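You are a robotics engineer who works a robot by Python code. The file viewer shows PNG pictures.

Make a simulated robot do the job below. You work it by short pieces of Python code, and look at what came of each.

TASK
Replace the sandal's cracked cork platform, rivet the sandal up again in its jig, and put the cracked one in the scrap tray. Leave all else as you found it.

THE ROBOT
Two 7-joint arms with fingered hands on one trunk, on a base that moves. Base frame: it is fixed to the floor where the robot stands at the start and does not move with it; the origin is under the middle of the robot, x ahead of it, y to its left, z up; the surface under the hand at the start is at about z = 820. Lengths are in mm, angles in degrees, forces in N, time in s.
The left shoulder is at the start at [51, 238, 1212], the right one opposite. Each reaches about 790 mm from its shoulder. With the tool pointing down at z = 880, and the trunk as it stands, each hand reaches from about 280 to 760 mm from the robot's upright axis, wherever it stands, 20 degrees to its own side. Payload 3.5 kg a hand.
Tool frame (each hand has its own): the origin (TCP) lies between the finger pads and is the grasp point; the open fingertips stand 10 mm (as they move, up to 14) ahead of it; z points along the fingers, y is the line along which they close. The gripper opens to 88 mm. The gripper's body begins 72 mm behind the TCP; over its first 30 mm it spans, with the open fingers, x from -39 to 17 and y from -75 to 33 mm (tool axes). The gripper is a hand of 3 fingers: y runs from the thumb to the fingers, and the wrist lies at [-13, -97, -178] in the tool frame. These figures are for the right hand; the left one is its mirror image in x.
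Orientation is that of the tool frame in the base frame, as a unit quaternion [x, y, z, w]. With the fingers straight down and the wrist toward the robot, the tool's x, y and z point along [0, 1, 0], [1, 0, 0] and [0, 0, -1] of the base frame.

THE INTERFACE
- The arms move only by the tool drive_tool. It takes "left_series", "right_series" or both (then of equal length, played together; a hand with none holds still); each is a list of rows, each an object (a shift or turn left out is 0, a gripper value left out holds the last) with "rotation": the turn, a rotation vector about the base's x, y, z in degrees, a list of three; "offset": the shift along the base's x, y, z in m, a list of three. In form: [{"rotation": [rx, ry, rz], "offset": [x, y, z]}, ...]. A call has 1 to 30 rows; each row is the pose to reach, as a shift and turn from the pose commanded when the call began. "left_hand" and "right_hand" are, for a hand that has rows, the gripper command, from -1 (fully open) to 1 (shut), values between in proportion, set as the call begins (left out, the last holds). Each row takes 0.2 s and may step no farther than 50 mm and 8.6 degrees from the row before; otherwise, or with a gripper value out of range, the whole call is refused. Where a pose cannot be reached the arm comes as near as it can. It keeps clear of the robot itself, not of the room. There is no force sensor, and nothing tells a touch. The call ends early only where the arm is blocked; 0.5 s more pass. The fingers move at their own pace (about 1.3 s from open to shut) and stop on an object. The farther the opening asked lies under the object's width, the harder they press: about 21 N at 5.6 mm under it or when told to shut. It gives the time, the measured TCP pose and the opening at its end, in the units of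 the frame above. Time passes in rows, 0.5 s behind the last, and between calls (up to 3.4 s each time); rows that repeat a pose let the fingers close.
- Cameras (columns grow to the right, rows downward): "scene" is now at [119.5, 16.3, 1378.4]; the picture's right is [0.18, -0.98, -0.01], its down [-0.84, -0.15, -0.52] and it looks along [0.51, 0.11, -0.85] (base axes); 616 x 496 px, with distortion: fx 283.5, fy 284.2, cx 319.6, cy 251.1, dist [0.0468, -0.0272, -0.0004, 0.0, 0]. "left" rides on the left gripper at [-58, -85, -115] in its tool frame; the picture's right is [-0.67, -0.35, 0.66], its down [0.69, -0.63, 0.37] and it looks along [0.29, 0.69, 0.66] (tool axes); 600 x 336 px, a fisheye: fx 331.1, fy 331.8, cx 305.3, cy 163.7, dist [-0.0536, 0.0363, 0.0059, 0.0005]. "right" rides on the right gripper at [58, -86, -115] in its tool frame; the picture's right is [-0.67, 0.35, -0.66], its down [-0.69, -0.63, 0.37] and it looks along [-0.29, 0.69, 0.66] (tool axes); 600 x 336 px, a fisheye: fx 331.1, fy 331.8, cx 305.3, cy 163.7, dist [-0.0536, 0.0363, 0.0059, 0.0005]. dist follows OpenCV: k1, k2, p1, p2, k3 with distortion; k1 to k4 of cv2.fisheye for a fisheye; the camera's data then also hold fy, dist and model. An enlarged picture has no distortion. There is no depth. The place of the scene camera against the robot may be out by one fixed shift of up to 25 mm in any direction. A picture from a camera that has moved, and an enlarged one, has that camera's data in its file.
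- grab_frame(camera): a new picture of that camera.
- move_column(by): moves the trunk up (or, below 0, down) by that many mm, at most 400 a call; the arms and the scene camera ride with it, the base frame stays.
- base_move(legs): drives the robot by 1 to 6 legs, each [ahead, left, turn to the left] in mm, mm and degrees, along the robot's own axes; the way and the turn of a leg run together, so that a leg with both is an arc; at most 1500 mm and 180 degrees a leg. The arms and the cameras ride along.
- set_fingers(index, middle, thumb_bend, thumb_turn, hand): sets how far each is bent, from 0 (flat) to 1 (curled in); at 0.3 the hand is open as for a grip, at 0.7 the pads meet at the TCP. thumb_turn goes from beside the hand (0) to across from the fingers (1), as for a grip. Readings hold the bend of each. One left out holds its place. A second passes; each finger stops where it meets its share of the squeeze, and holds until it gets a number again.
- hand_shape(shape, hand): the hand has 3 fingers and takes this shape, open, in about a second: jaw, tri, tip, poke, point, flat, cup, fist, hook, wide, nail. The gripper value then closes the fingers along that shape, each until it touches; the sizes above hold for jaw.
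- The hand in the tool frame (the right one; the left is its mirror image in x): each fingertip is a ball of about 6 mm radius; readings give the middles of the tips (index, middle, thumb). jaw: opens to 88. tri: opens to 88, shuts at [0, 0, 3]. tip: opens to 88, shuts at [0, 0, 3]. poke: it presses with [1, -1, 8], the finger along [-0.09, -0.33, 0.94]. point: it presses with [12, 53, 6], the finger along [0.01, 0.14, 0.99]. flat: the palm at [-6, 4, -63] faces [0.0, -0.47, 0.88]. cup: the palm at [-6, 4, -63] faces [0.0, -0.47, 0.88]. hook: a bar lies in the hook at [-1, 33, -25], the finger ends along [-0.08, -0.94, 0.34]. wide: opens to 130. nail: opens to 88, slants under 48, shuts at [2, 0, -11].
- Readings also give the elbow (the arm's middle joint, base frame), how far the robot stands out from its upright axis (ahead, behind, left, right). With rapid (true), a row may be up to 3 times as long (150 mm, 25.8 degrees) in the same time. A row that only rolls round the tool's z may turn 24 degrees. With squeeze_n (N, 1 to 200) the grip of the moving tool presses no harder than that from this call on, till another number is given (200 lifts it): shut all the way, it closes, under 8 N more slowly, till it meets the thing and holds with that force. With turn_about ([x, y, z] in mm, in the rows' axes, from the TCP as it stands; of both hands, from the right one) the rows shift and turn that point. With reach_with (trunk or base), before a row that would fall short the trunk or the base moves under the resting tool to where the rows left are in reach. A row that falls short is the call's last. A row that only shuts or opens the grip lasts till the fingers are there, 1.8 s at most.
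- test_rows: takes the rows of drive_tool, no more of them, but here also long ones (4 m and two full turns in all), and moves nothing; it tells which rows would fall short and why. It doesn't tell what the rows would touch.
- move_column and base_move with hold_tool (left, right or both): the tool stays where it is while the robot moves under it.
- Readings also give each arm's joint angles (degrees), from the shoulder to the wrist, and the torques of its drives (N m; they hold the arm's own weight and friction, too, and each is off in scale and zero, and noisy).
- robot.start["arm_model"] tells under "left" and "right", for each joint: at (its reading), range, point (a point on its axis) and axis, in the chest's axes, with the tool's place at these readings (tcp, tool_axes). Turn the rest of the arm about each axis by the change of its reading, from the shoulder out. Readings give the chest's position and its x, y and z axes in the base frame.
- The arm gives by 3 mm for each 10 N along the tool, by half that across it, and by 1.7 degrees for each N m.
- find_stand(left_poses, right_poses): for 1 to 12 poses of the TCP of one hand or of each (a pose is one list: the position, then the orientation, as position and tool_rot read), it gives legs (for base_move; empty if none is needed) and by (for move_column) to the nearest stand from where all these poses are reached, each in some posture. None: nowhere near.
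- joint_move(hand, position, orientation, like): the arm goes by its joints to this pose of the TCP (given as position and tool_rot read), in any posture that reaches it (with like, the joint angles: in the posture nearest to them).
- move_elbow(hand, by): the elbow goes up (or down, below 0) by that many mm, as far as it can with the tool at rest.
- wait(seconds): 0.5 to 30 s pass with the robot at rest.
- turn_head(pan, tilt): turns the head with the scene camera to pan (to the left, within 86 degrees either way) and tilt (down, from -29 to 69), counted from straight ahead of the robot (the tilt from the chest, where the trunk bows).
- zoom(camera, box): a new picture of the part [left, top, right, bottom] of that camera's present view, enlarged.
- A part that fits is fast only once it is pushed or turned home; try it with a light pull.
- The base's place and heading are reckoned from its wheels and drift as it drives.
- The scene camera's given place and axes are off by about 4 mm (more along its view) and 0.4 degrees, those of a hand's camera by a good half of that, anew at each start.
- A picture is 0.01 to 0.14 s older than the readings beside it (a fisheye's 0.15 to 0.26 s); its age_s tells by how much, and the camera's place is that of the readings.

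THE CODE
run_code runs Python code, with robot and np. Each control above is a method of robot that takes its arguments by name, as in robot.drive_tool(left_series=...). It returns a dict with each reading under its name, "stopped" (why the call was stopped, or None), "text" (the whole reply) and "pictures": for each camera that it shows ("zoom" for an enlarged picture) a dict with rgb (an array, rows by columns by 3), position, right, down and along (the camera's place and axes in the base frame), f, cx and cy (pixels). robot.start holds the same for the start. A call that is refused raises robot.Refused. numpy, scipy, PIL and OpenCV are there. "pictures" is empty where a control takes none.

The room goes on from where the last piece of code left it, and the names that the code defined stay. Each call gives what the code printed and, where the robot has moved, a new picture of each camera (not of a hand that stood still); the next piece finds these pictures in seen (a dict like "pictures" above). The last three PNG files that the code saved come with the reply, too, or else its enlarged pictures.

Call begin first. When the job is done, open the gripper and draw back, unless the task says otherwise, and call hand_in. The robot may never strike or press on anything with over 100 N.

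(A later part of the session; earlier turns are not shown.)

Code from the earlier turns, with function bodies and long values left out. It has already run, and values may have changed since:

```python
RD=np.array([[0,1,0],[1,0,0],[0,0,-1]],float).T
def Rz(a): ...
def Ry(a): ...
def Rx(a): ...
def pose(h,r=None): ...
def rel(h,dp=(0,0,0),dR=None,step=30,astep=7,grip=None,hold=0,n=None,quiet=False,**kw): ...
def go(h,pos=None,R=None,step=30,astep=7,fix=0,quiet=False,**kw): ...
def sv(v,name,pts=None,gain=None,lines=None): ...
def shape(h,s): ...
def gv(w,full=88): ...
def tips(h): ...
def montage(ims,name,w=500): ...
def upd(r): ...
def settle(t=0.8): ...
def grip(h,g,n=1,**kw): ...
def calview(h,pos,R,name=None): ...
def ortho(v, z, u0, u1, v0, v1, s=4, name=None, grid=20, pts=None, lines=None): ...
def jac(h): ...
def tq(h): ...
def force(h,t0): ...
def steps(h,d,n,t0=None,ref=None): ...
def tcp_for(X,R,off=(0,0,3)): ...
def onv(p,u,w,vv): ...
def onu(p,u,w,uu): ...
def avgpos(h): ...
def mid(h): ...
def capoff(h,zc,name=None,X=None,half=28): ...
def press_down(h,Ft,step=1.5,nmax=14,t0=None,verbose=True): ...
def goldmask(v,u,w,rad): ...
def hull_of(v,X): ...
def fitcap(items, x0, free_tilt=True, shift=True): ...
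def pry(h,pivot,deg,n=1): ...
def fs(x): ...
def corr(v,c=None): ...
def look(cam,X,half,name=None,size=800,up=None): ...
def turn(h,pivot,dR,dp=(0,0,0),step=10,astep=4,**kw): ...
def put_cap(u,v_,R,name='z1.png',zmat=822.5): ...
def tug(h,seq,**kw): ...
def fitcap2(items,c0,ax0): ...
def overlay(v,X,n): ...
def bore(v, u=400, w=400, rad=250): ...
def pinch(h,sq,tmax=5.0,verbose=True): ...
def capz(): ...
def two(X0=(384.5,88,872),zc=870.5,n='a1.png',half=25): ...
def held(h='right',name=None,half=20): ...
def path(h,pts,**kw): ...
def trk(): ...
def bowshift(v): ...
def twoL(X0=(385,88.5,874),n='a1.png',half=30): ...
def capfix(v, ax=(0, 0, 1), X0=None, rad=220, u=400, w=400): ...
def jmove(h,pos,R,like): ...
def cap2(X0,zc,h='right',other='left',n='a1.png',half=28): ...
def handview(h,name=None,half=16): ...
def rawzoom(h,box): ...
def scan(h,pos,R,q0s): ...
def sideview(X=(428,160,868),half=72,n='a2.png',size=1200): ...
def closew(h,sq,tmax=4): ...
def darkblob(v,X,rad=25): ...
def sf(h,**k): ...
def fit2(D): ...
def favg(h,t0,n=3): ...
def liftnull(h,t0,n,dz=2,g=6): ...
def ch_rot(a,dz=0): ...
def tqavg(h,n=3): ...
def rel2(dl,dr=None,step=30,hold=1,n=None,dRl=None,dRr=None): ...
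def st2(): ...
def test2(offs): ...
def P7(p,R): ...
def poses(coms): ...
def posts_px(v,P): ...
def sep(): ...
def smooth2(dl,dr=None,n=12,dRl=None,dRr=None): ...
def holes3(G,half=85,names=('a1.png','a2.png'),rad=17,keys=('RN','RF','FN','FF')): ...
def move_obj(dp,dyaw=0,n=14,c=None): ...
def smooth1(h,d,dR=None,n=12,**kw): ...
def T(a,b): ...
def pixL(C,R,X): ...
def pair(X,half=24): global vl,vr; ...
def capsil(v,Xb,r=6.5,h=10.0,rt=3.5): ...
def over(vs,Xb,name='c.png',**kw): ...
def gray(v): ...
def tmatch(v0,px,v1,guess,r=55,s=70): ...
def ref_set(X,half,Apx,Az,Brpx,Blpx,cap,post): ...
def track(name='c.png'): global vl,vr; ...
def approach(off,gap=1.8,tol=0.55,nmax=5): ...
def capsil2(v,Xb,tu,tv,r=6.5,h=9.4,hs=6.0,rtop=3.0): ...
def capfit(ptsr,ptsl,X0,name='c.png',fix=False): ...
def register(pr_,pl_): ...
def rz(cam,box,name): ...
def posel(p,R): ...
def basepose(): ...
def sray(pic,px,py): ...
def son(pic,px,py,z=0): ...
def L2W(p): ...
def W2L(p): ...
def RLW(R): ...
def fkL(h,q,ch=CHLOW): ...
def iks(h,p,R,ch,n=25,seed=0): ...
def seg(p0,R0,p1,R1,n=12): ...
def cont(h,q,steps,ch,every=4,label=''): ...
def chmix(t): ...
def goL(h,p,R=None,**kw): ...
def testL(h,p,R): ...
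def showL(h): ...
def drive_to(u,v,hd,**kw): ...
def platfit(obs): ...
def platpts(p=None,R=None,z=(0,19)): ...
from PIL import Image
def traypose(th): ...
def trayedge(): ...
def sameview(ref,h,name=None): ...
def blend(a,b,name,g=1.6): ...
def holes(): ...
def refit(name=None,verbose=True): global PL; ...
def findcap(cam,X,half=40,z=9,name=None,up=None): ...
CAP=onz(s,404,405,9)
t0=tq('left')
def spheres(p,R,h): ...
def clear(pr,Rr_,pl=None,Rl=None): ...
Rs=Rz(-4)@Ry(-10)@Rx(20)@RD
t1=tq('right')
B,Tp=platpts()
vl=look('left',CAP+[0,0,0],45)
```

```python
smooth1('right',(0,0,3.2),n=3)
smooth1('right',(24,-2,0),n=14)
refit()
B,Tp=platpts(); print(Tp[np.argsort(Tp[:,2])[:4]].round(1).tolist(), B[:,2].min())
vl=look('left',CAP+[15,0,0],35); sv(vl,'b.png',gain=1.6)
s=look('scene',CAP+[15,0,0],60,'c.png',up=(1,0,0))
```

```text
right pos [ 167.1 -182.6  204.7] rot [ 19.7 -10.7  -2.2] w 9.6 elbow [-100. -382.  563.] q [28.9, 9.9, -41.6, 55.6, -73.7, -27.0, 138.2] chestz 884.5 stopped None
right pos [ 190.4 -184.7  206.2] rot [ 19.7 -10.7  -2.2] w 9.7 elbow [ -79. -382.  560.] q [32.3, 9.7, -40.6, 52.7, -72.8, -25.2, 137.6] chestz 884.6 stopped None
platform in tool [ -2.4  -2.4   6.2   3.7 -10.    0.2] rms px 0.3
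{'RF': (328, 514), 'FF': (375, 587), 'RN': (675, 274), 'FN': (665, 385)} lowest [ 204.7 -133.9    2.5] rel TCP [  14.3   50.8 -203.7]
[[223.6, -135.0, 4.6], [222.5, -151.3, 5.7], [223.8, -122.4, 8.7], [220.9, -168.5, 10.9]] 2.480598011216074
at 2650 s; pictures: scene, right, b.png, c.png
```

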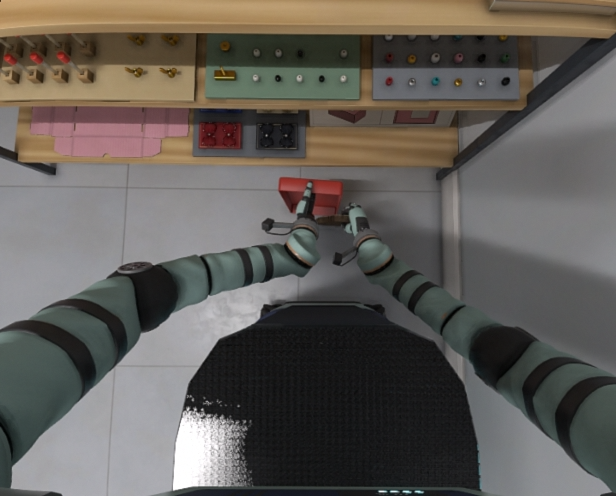

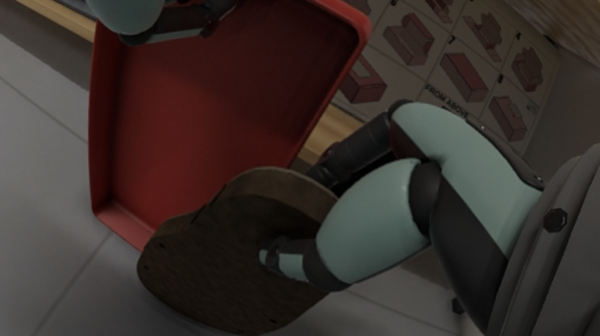

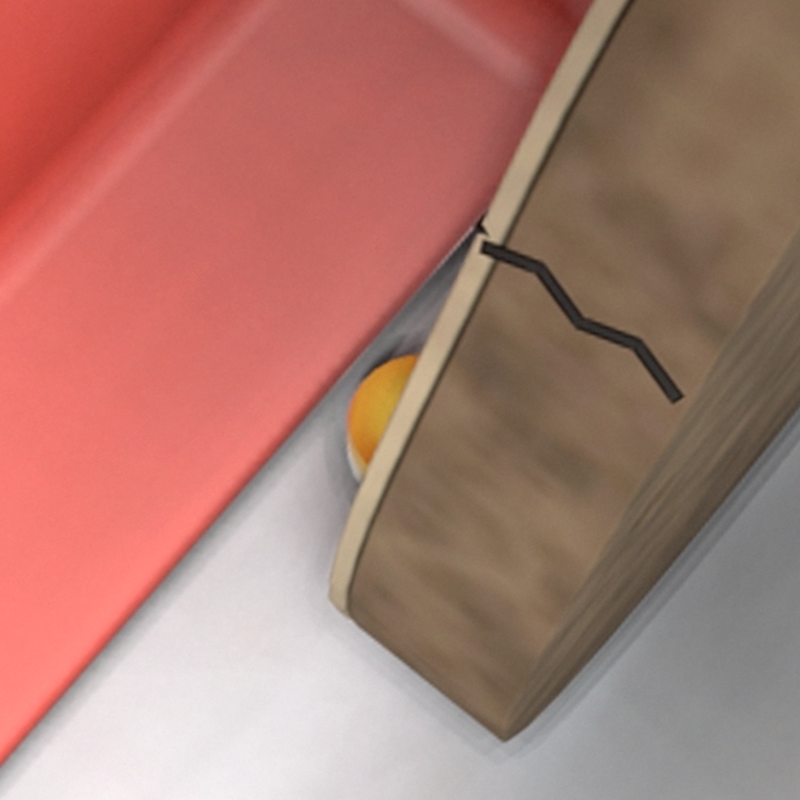

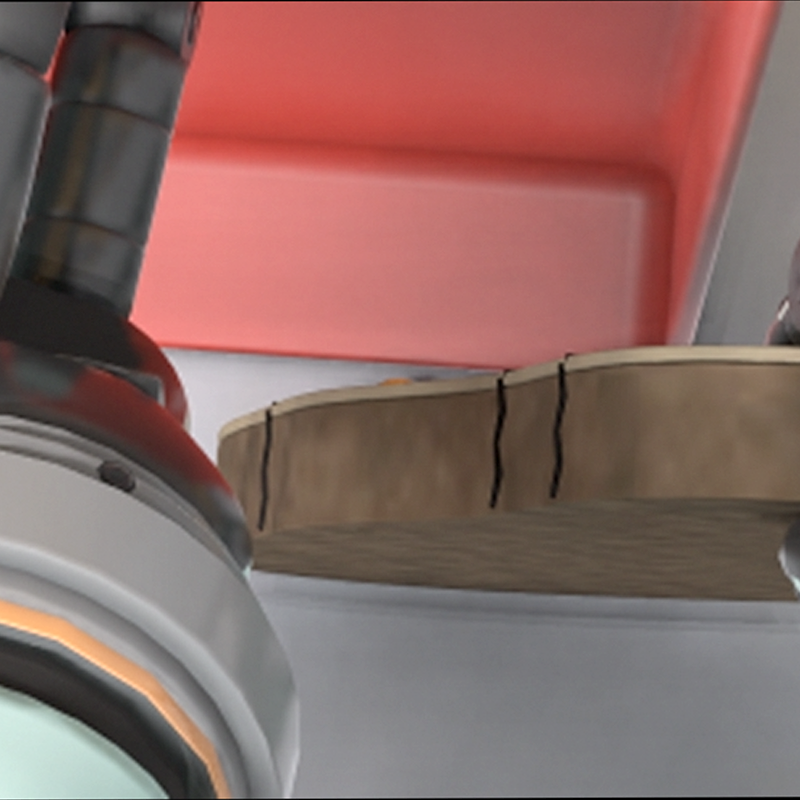

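```python
smooth1('right',(6,-0.5,0),n=6)
vl=look('left',CAP+[20,0,0],30); a=vl['rgb'].copy()
smooth1('right',(5,-0.4,4),n=8)
vl=look('left',CAP+[20,0,0],30); b=vl['rgb'].copy()
Image.fromarray(np.clip(np.hstack([a,b])*1.6,0,255).astype(np.uint8)).save('/tmp/b.png')
refit()
B,Tp=platpts(); print(Tp[np.argsort(Tp[:,2])[:4]].round(1).tolist(), B[:,2].min())
```

```text
right pos [ 194.6 -182.8  204.2] rot [ 19.7 -10.7  -2.2] w 9.7 elbow [ -76. -383.  564.] q [33.3, 9.4, -40.6, 51.3, -73.5, -24.9, 138.7] chestz 884.6 stopped None
right pos [ 202.  -183.8  208.8] rot [ 19.7 -10.7  -2.2] w 9.6 elbow [ -78. -384.  562.] q [33.2, 9.7, -39.8, 52.7, -70.6, -24.2, 134.9] chestz 884.6 stopped None
platform in tool [ -4.4  -3.1   5.1   5.1 -10.2   0.2] rms px 0.1
{'RF': (344, 516), 'FF': (394, 593), 'RN': (694, 273), 'FN': (687, 387)} lowest [ 210.8 -135.5    4.9] rel TCP [   8.7   48.3 -203.9]
[[229.7, -136.5, 6.6], [228.7, -152.8, 7.7], [229.9, -123.9, 10.7], [227.4, -170.0, 13.0]] 4.878714915586812
at 2656 s; pictures: scene, right, b.png
```

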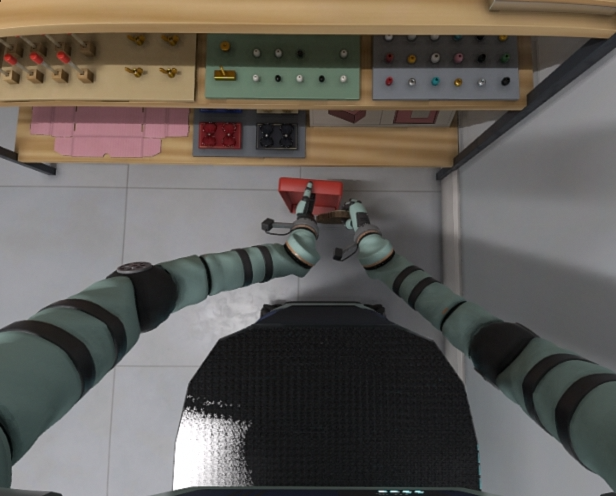

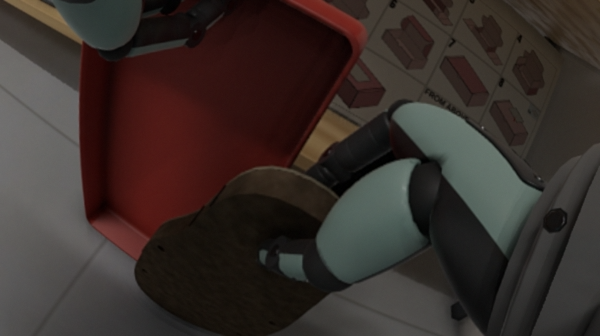

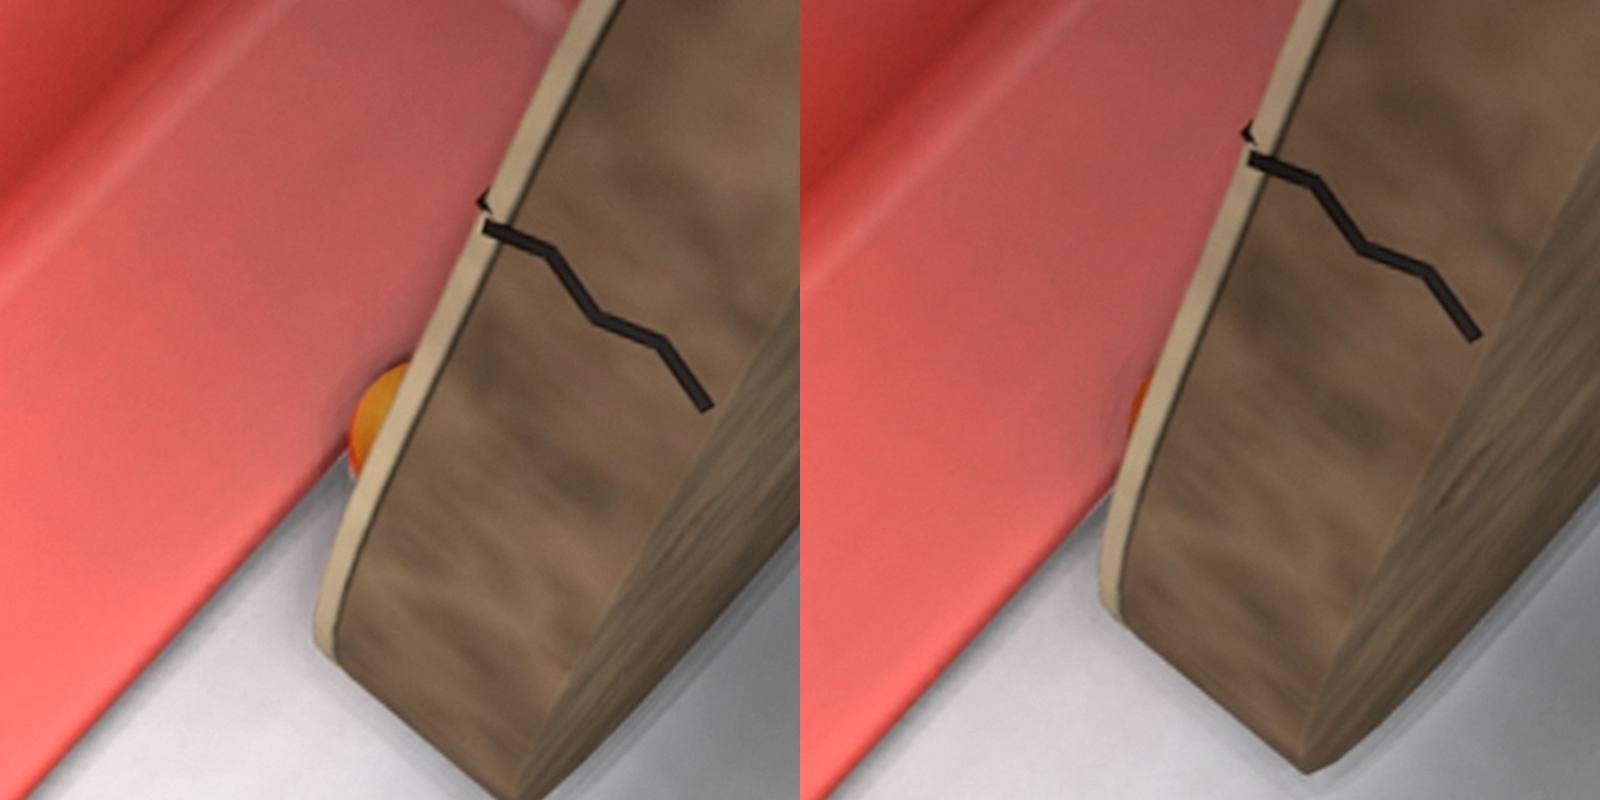

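```python
ims=[]
for d in ((1.5,0,3),(3,0,2.5),(4,0,0.5)):
    smooth1('right',d,n=6)
    refit()
    vl=look('left',CAP+[22,0,0],30); ims.append(vl['rgb'].copy())
Image.fromarray(np.clip(np.hstack(ims)*1.6,0,255).astype(np.uint8)).resize((1800,600)).save('/tmp/b.png')
B,Tp=platpts(); print(Tp[np.argsort(Tp[:,2])[:4]].round(1).tolist(), B[:,2].min())
s=look('scene',CAP+[20,0,0],60,'c.png',up=(1,0,0))
```

```text
right pos [ 202.4 -184.6  211.9] rot [ 19.7 -10.7  -2.2] w 9.6 elbow [ -75. -382.  564.] q [33.0, 9.9, -39.4, 53.8, -68.6, -24.1, 132.3] chestz 884.6 stopped None
platform in tool [ -2.2  -1.9   5.7   4.8 -10.3   0.2] rms px 0.4
{'RF': (331, 517), 'FF': (381, 592), 'RN': (679, 274), 'FN': (672, 388)} lowest [ 213.3 -134.5    8.3] rel TCP [  11.    50.1 -203.6]
right pos [ 204.8 -184.8  213.7] rot [ 19.7 -10.7  -2.2] w 9.6 elbow [ -78. -387.  561.] q [32.9, 10.1, -39.1, 54.7, -66.8, -23.9, 130.3] chestz 884.6 stopped None
platform in tool [ -4.1  -1.1   4.5   4.  -10.1   0.1] rms px 0.4
{'RF': (333, 503), 'FF': (380, 577), 'RN': (681, 261), 'FN': (672, 373)} lowest [ 219.1 -136.5   11.2] rel TCP [  14.4   48.2 -202.6]
right pos [ 209.2 -185.2  214.7] rot [ 19.7 -10.7  -2.2] w 9.6 elbow [ -74. -389.  560.] q [33.3, 10.1, -38.9, 54.5, -66.2, -23.7, 129.6] chestz 884.6 stopped None
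platform in tool [-3.1 -0.9  4.9  4.6 -9.3 -1.5] rms px 0.3
{'RF': (329, 513), 'FF': (376, 588), 'RN': (670, 264), 'FN': (661, 378)} lowest [ 222.  -133.4   12.4] rel TCP [  12.4   51.6 -202.2]
[[240.9, -133.8, 14.3], [240.4, -150.2, 15.3], [240.7, -121.3, 18.5], [239.4, -167.5, 20.3]] 12.357574068887544
at 2662 s; pictures: scene, right, left, b.png, c.png
```

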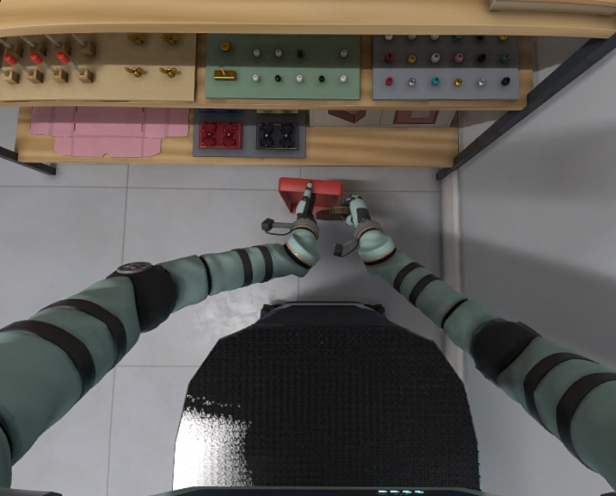

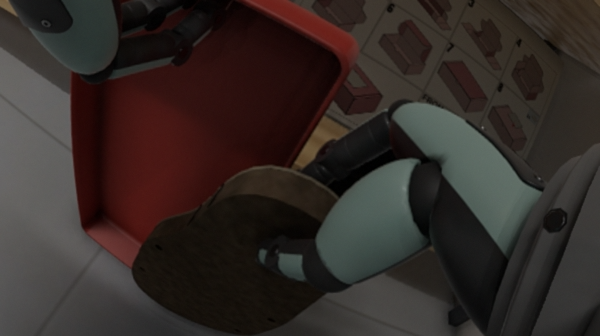

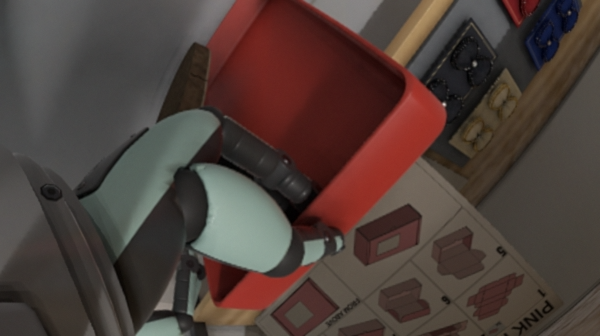

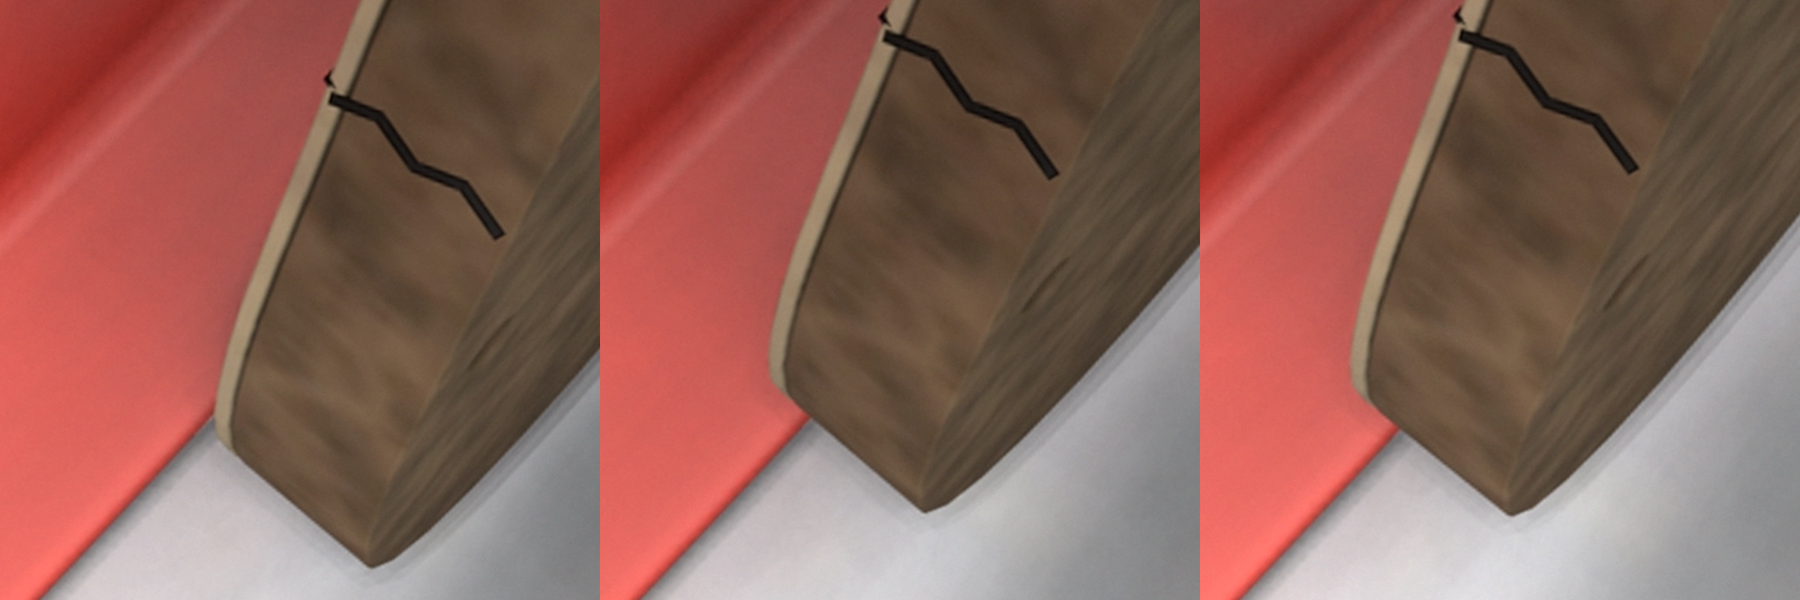

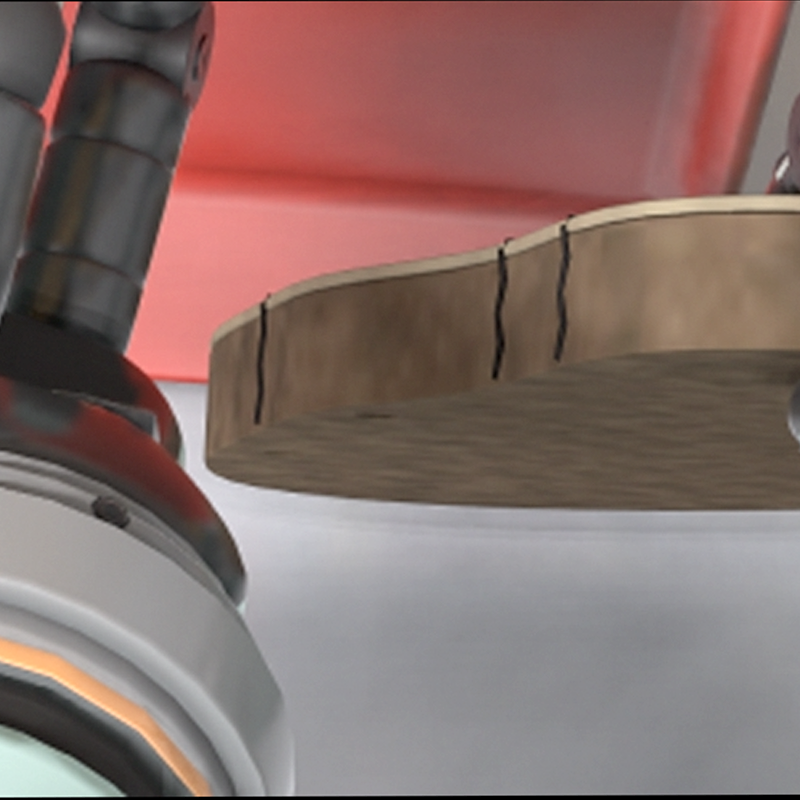

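```python
smooth1('right',(-3,0,8),n=6)
smooth1('right',(-28,2,6),n=8)
vl=look('left',CAP+[22,0,0],30); sv(vl,'b.png',gain=1.6)
s=look('scene',CAP+[20,0,0],50,'c.png',up=(1,0,0))
```

```text
right pos [ 205.8 -184.   223.3] rot [ 19.7 -10.7  -2.2] w 9.3 elbow [ -75. -393.  563.] q [32.8, 11.8, -40.8, 58.1, -59.8, -25.7, 125.7] chestz 884.7 stopped None
right pos [ 178.8 -184.   228.4] rot [ 19.7 -10.7  -2.2] w 9.3 elbow [-104. -402.  562.] q [27.7, 12.6, -41.0, 64.5, -58.3, -27.9, 122.6] chestz 884.7 stopped None
at 2667 s; pictures: scene, right, left, b.png, c.png
```

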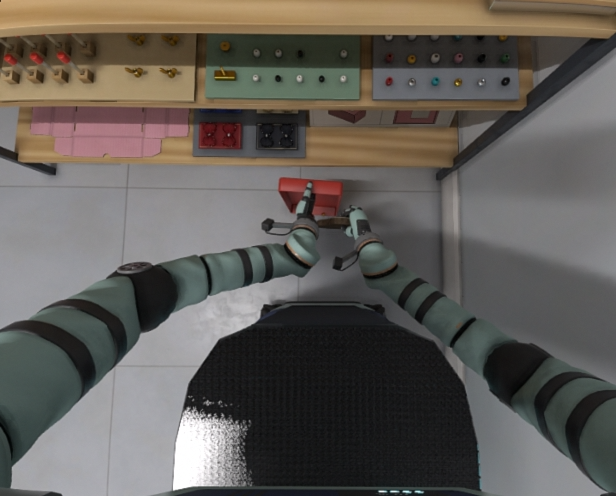

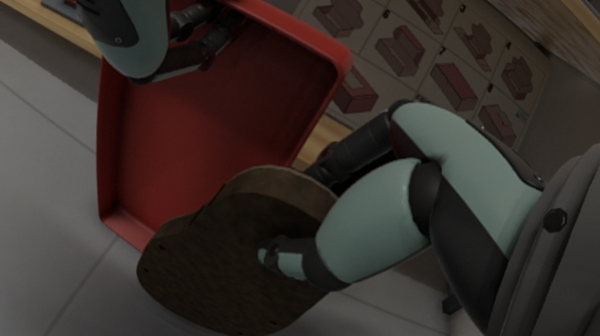

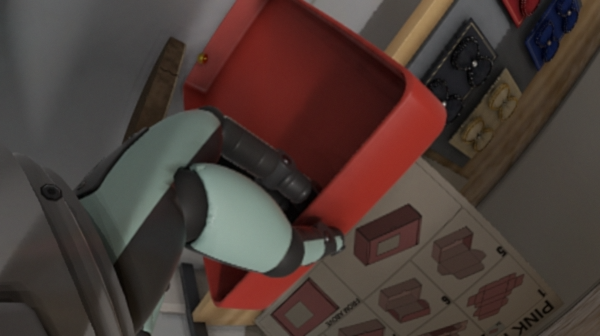

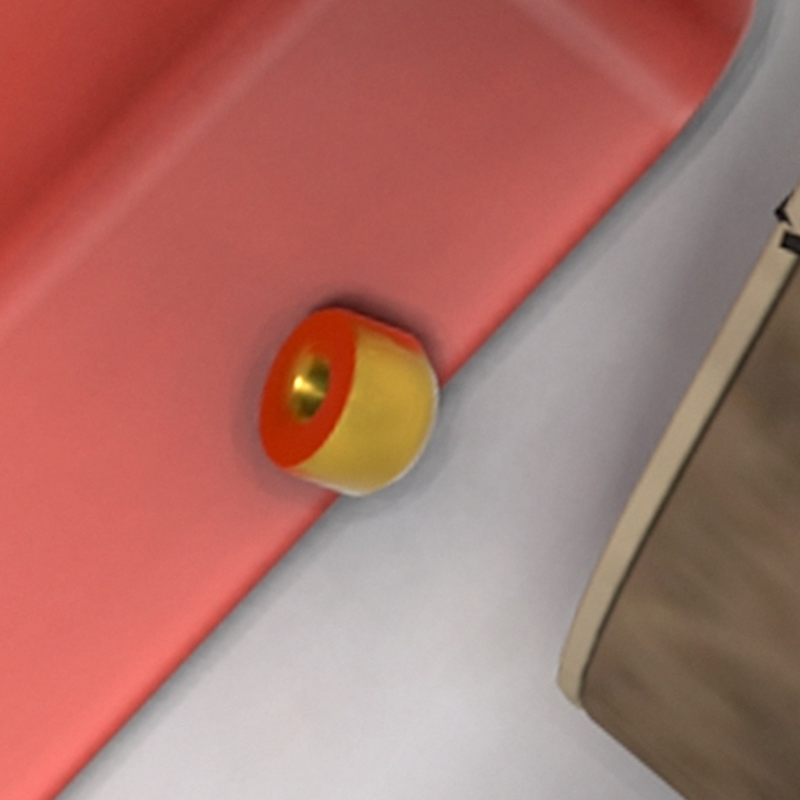

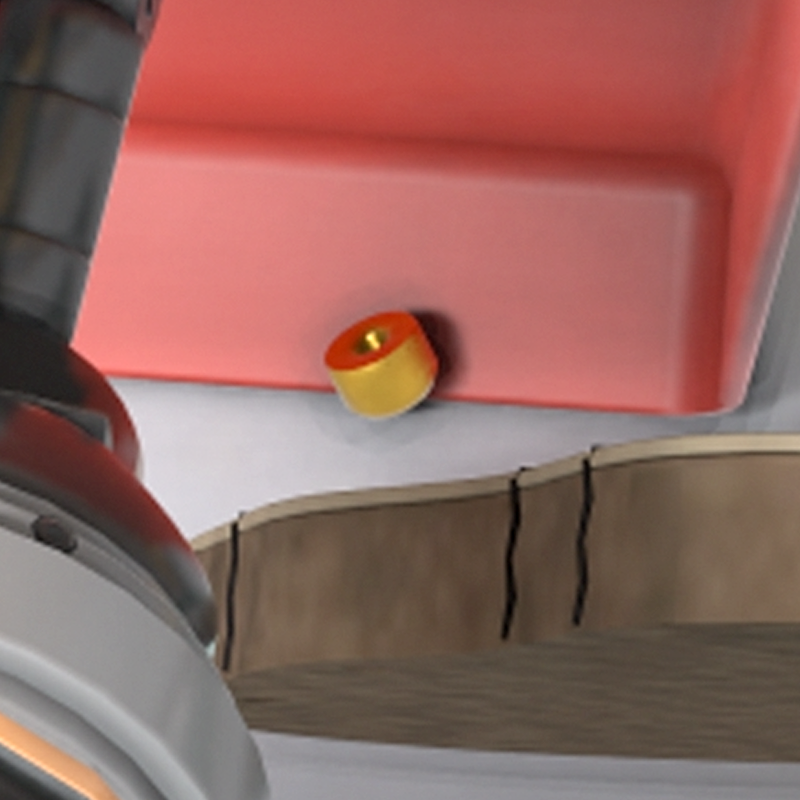

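```python
refit()
for yaw,lean,al in ((-4,10,20),(-14,10,22),(-14,12,26),(-20,12,28),(-25,12,30)):
    R_=Rz(yaw)@Ry(-lean)@Rx(al)@RD
    B,Tp=platpts(np.zeros(3),R_)
    o=np.argsort(Tp[:,2])[:5]; lo=Tp[o[0]]; zlow=min(B[:,2].min(),Tp[:,2].min())
    # put lowest-left part of the edge at the cap
    yy=np.sort(Tp[o,1]); 
    E=Tp[o][np.argsort(Tp[o,1])]
    yc=np.interp(lo[2]+2.0,E[np.argmin(E[:,2]):,2],E[np.argmin(E[:,2]):,1]); xc=np.interp(yc,E[:,1],E[:,0])
    pr=np.array([245-xc,-130-yc,3.5-zlow])
    P=Tp+pr
    print(yaw,lean,al,pr.round(),np.round(clear(pr,R_),0),'edge',(E+pr).round().tolist())
```

```text
platform in tool [ -2.4  -1.8   6.3   4.5 -10.9   0.5] rms px 0.1
{'RF': (334, 513), 'FF': (385, 587), 'RN': (682, 272), 'FN': (676, 383)} lowest [ 190.9 -136.    23.8] rel TCP [  12.1   47.9 -204.6]
-4 10 20 [ 214. -183.  208.] [18.  9.  6.] edge [[242.0, -170.0, 12.0], [244.0, -153.0, 7.0], [245.0, -136.0, 5.0], [245.0, -124.0, 9.0], [245.0, -114.0, 19.0]]
-14 10 22 [ 204. -183.  206.] [8. 9. 6.] edge [[236.0, -168.0, 11.0], [240.0, -152.0, 6.0], [244.0, -136.0, 5.0], [246.0, -123.0, 10.0], [248.0, -114.0, 19.0]]
-14 12 26 [ 195. -194.  202.] [33.  9.  6.] edge [[231.0, -184.0, 17.0], [236.0, -167.0, 10.0], [241.0, -150.0, 6.0], [244.0, -134.0, 6.0], [246.0, -122.0, 11.0]]
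-20 12 28 [ 188. -193.  200.] [30.  9.  6.] edge [[227.0, -181.0, 16.0], [233.0, -165.0, 9.0], [239.0, -148.0, 6.0], [244.0, -132.0, 7.0], [247.0, -121.0, 12.0]]
-25 12 30 [ 180. -193.  198.] [30.  9.  6.] edge [[223.0, -178.0, 15.0], [231.0, -162.0, 9.0], [238.0, -146.0, 6.0], [245.0, -131.0, 7.0], [249.0, -120.0, 13.0]]
at 2667 s; pictures: 3809_zoom.png
```

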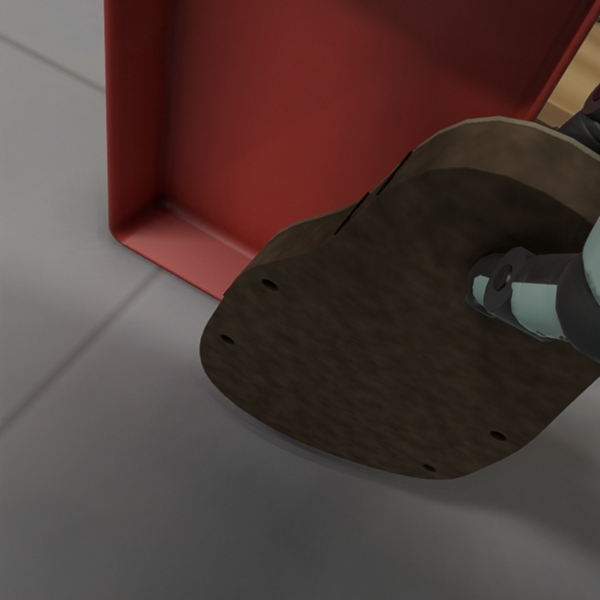

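```python
Rs2=Rz(-18)@Ry(-12)@Rx(27)@RD
go('right',np.array([166,-190,212.]),Rs2,step=5,astep=2)
refit()
B,Tp=platpts(); print(Tp[np.argsort(Tp[:,2])[:4]].round(1).tolist(), B[:,2].min())
vl=look('left',CAP+[15,0,0],40); sv(vl,'b.png',gain=1.6,pts=list(Tp))
```

```text
right pos [ 165.3 -189.4  212.9] rot [ 24.5 -15.8 -14.4] w 9.2 elbow [-114. -379.  563.] q [26.9, 7.6, -40.3, 54.0, -81.4, -36.5, 159.0] chestz 884.7 stopped None
platform in tool [ -2.2  -1.9   6.3   4.2 -11.5  -1.6] rms px 0.4
{'RF': (341, 515), 'FF': (392, 584), 'RN': (679, 261), 'FN': (673, 371)} lowest [ 197.  -143.7   14.5] rel TCP [  31.7   45.6 -198.4]
[[215.1, -148.4, 17.3], [219.2, -132.5, 17.6], [210.2, -165.3, 21.1], [221.5, -120.5, 22.7]] 14.470166860884888
at 2669 s; pictures: scene, right, left, b.png
```

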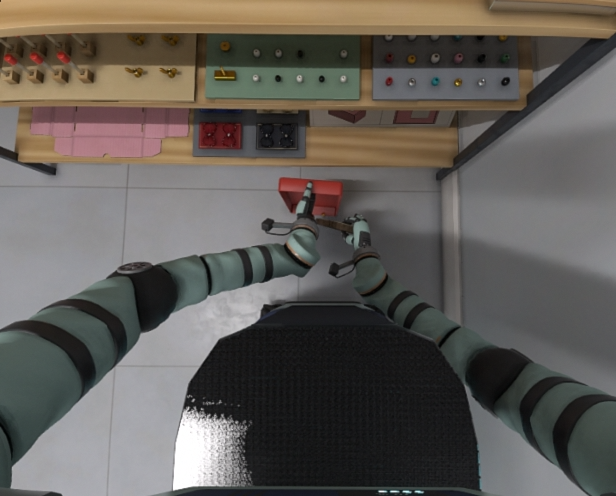

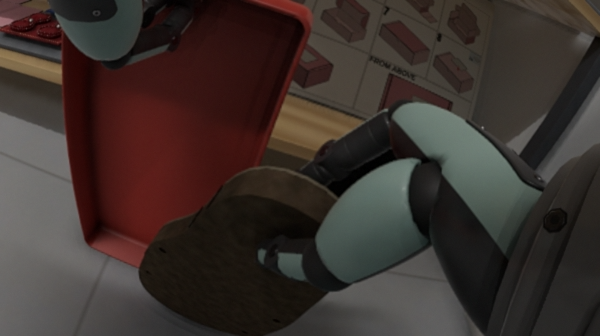

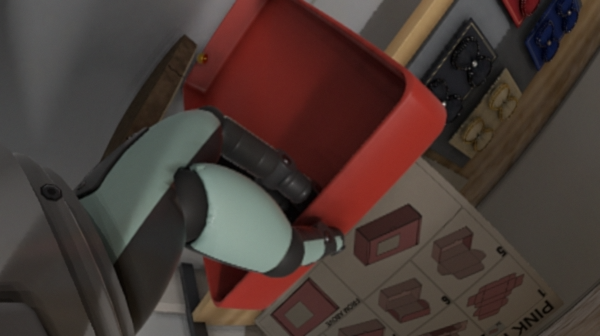

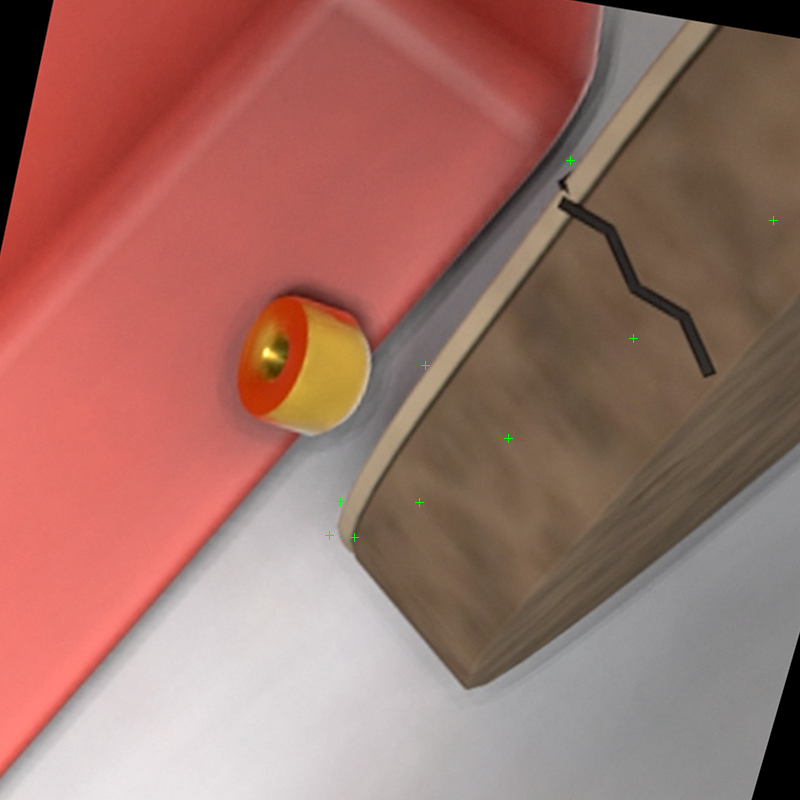

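```python
print([ (j['range']) for j in robot.start['arm_model']['right']['joints']] if 'joints' in robot.start['arm_model']['right'] else robot.start['arm_model']['right'].keys())
go('right',np.array([168,-187,201.3]),Rs2,step=4)
refit()
B,Tp=platpts(); print(Tp[np.argsort(Tp[:,2])[:4]].round(1).tolist(), B[:,2].min())
smooth1('right',(20,0,0),n=16)
refit()
B,Tp=platpts(); print(Tp[np.argsort(Tp[:,2])[:4]].round(1).tolist(), B[:,2].min())
vl=look('left',CAP+[25,0,0],35); sv(vl,'b.png',gain=1.6)
```

```text
dict_keys(['at', 'range', 'point', 'axis', 'slides', 'tcp', 'tool_axes'])
right pos [ 167.4 -186.6  201.4] rot [ 24.9 -15.7 -14.9] w 9.2 elbow [ -97. -366.  560.] q [30.0, 6.1, -42.0, 46.9, -84.6, -38.2, 167.0] chestz 884.7 stopped None
platform in tool [ -1.6  -1.3   7.1   3.9 -11.8   0.4] rms px 0.6
{'RF': (332, 509), 'FF': (385, 577), 'RN': (678, 266), 'FN': (672, 375)} lowest [ 200.  -139.4    3. ] rel TCP [  32.5   47.2 -198.5]
[[218.0, -144.9, 5.6], [222.8, -129.2, 6.0], [212.4, -161.6, 9.2], [225.6, -117.4, 11.2]] 2.9949721032611194
right pos [ 187.9 -186.5  201. ] rot [ 24.9 -15.7 -14.9] w 9.2 elbow [ -81. -364.  562.] q [33.2, 5.7, -41.7, 43.7, -84.5, -37.1, 168.0] chestz 884.7 stopped None
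platform in tool [ -4.   -1.5   5.9   3.9 -12.6  -0.4] rms px 1.2
{'RF': (350, 501), 'FF': (404, 567), 'RN': (694, 250), 'FN': (688, 361)} lowest [ 218.9 -144.6    1.7] rel TCP [  31.    41.9 -199.3]
[[236.9, -149.9, 4.5], [241.5, -134.2, 4.6], [231.4, -166.6, 8.3], [244.2, -122.3, 9.6]] 1.746636031041163
at 2676 s; pictures: scene, right, left, b.png
```

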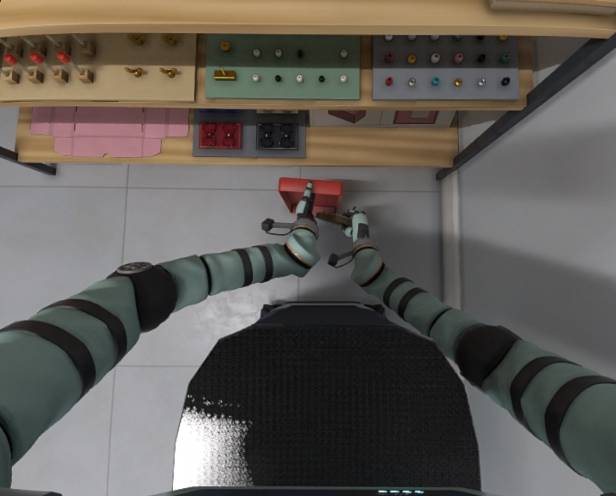

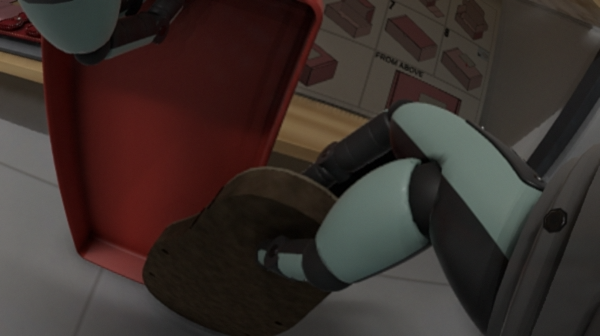

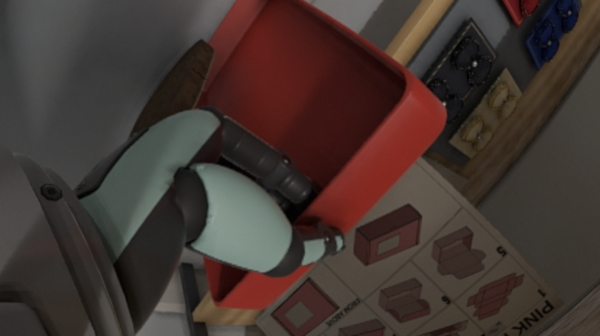

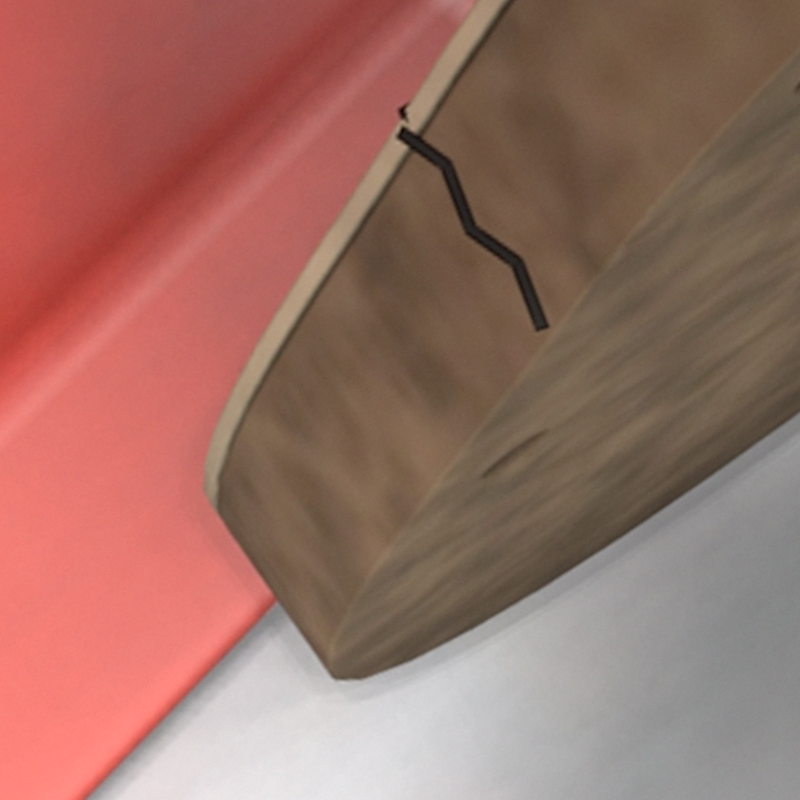

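```python
print(robot.start['arm_model']['right']['range'])
smooth1('right',(7,1,1),n=8)
refit()
B,Tp=platpts(); print(Tp[np.argsort(Tp[:,2])[:4]].round(1).tolist(), B[:,2].min())
smooth1('right',(-30,0,4),n=10)
vl=look('left',CAP+[25,0,0],35); sv(vl,'b.png',gain=1.6)
s=look('scene',CAP+[20,0,0],50,'c.png',up=(1,0,0))
```

```text
[[-66.0, 170.0], [-23.0, 147.0], [-147.0, 147.0], [2.0, 144.0], [-164.0, 164.0], [-164.0, 164.0], [-172.0, 172.0]]
right pos [ 196.1 -185.4  201.7] rot [ 24.9 -15.6 -14.9] w 9.2 elbow [ -75. -359.  562.] q [34.0, 5.6, -41.3, 43.5, -83.9, -36.4, 167.0] chestz 884.7 stopped None
platform in tool [ -4.2  -1.8   5.8   3.9 -12.5  -0.5] rms px 0.8
{'RF': (351, 502), 'FF': (404, 569), 'RN': (694, 251), 'FN': (688, 361)} lowest [ 227.  -143.4    2.4] rel TCP [  30.9   42.  -199.3]
[[245.1, -148.6, 5.1], [249.6, -132.9, 5.3], [239.7, -165.4, 9.0], [252.3, -121.0, 10.3]] 2.413917214961174
right pos [ 165.8 -185.8  204.9] rot [ 24.9 -15.6 -14.9] w 9.2 elbow [-104. -371.  561.] q [28.4, 6.5, -41.2, 50.2, -83.2, -37.7, 163.6] chestz 884.7 stopped None
at 2682 s; pictures: scene, right, left, b.png, c.png
```

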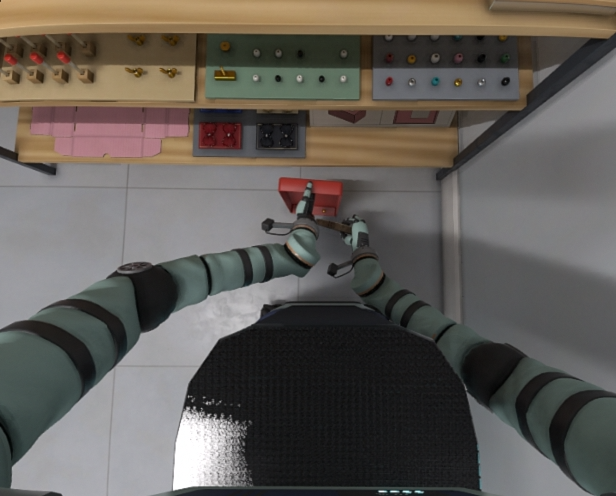

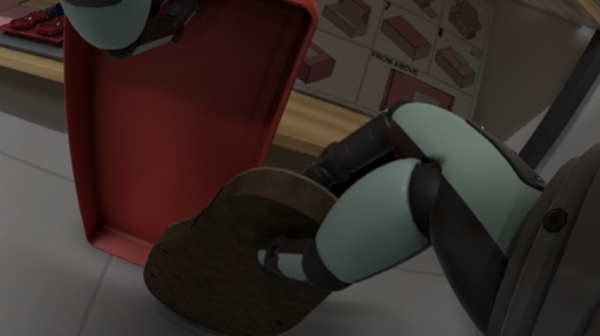

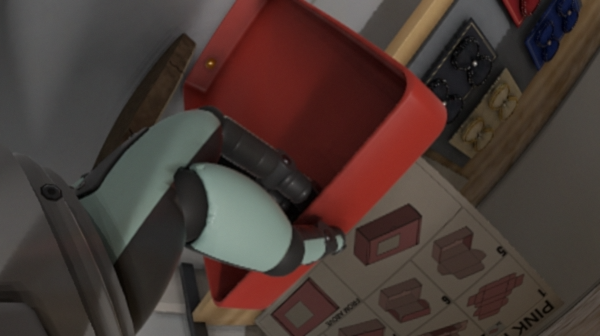

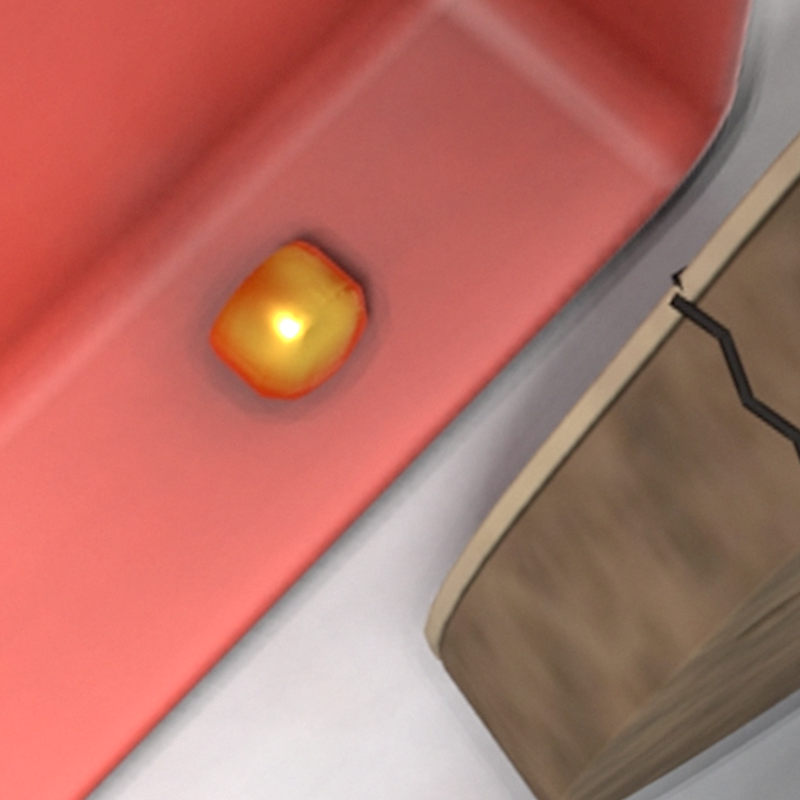

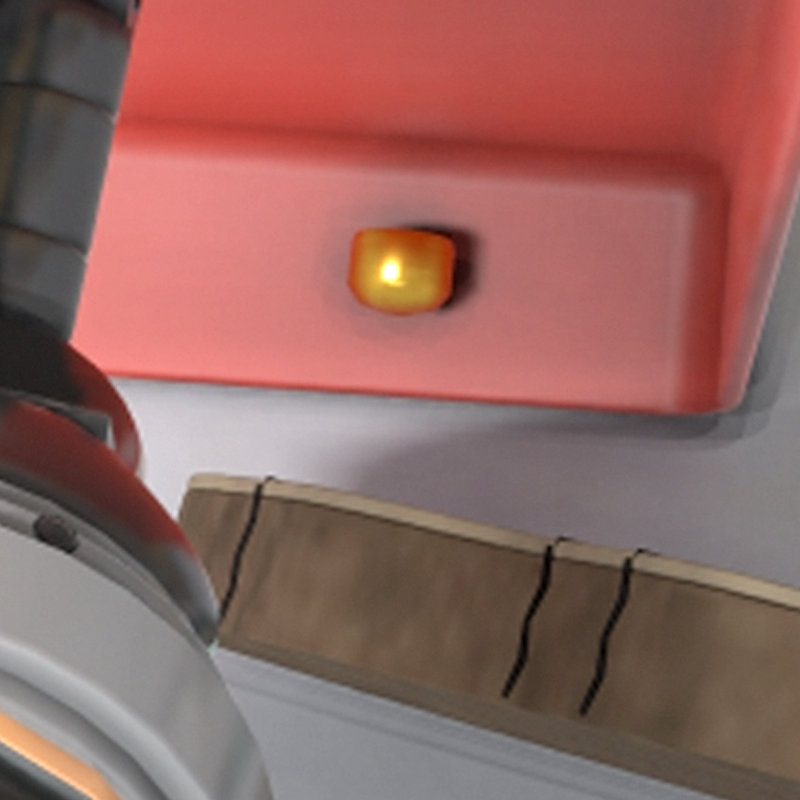

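```python
go('right',np.array([150,-215,235.]),Rz(-4)@Ry(-8)@Rx(20)@RD,step=8,astep=3)
go('right',np.array([140,-320,260.]),Ry(-4)@Rx(10)@RD,step=10,astep=3)
showL('right'); refit()
LREF2=look('left',pose('left')[0],60)
smooth1('left',(30,-3,0.5),dR=Rz(-10)@Ry(8)@Rz(10),n=16)
print(np.round(force('left',t0),1))
vl=look('left',CAP+[40,20,0],90); sv(vl,'b.png',gain=1.6)
vr=look('right',CAP+[40,30,100],170); sv(vr,'a.png',gain=1.8)
```

```text
right pos [ 149.6 -214.   236.5] rot [20.  -8.5 -2.6] w 9.2 elbow [-130. -437.  570.] q [21.7, 18.1, -40.7, 74.0, -50.3, -27.5, 115.3] chestz 884.7 stopped None
STOPPED stopped in row 8 (right hand): the arm was blocked; the commanded pose is now the measured one
right pos [ 143.8 -267.4  248.7] rot [14.9 -6.  -1. ] w 9.2 elbow [-132. -486.  586.] q [20.4, 27.8, -42.7, 83.2, -33.2, -32.3, 103.8] chestz 884.7 stopped stopped in row 8 (right hand): the arm was blocked; the commanded pose is now the measured one
right L pos [ 420.2 -142.8  248.7] z [ 0.11  0.25 -0.96] y [ 0.99 -0.04  0.1 ] w 9.2 q [ 20.  28. -43.  83. -33. -32. 104.] elb [ 143. -359.  586.] chest 885
platform in tool [ -3.   -2.    6.6   3.4 -13.1   0.2] rms px 1.1
{'RF': (345, 503), 'FF': (400, 568), 'RN': (691, 256), 'FN': (685, 364)} lowest [ 141.9 -244.3   39. ] rel TCP [  -2.    22.9 -209.7]
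left pos [284.2 -98.3 288.7] rot [-113.3   10.1  129.7] w 1.2 elbow [ 32. 125. 595.] q [56.0, 15.5, -75.8, 59.0, -12.0, -54.3, -66.5] chestz 884.6 stopped None
[-5.3  3.4  9.9]
at 2690 s; pictures: scene, right, left, b.png, a.png
```

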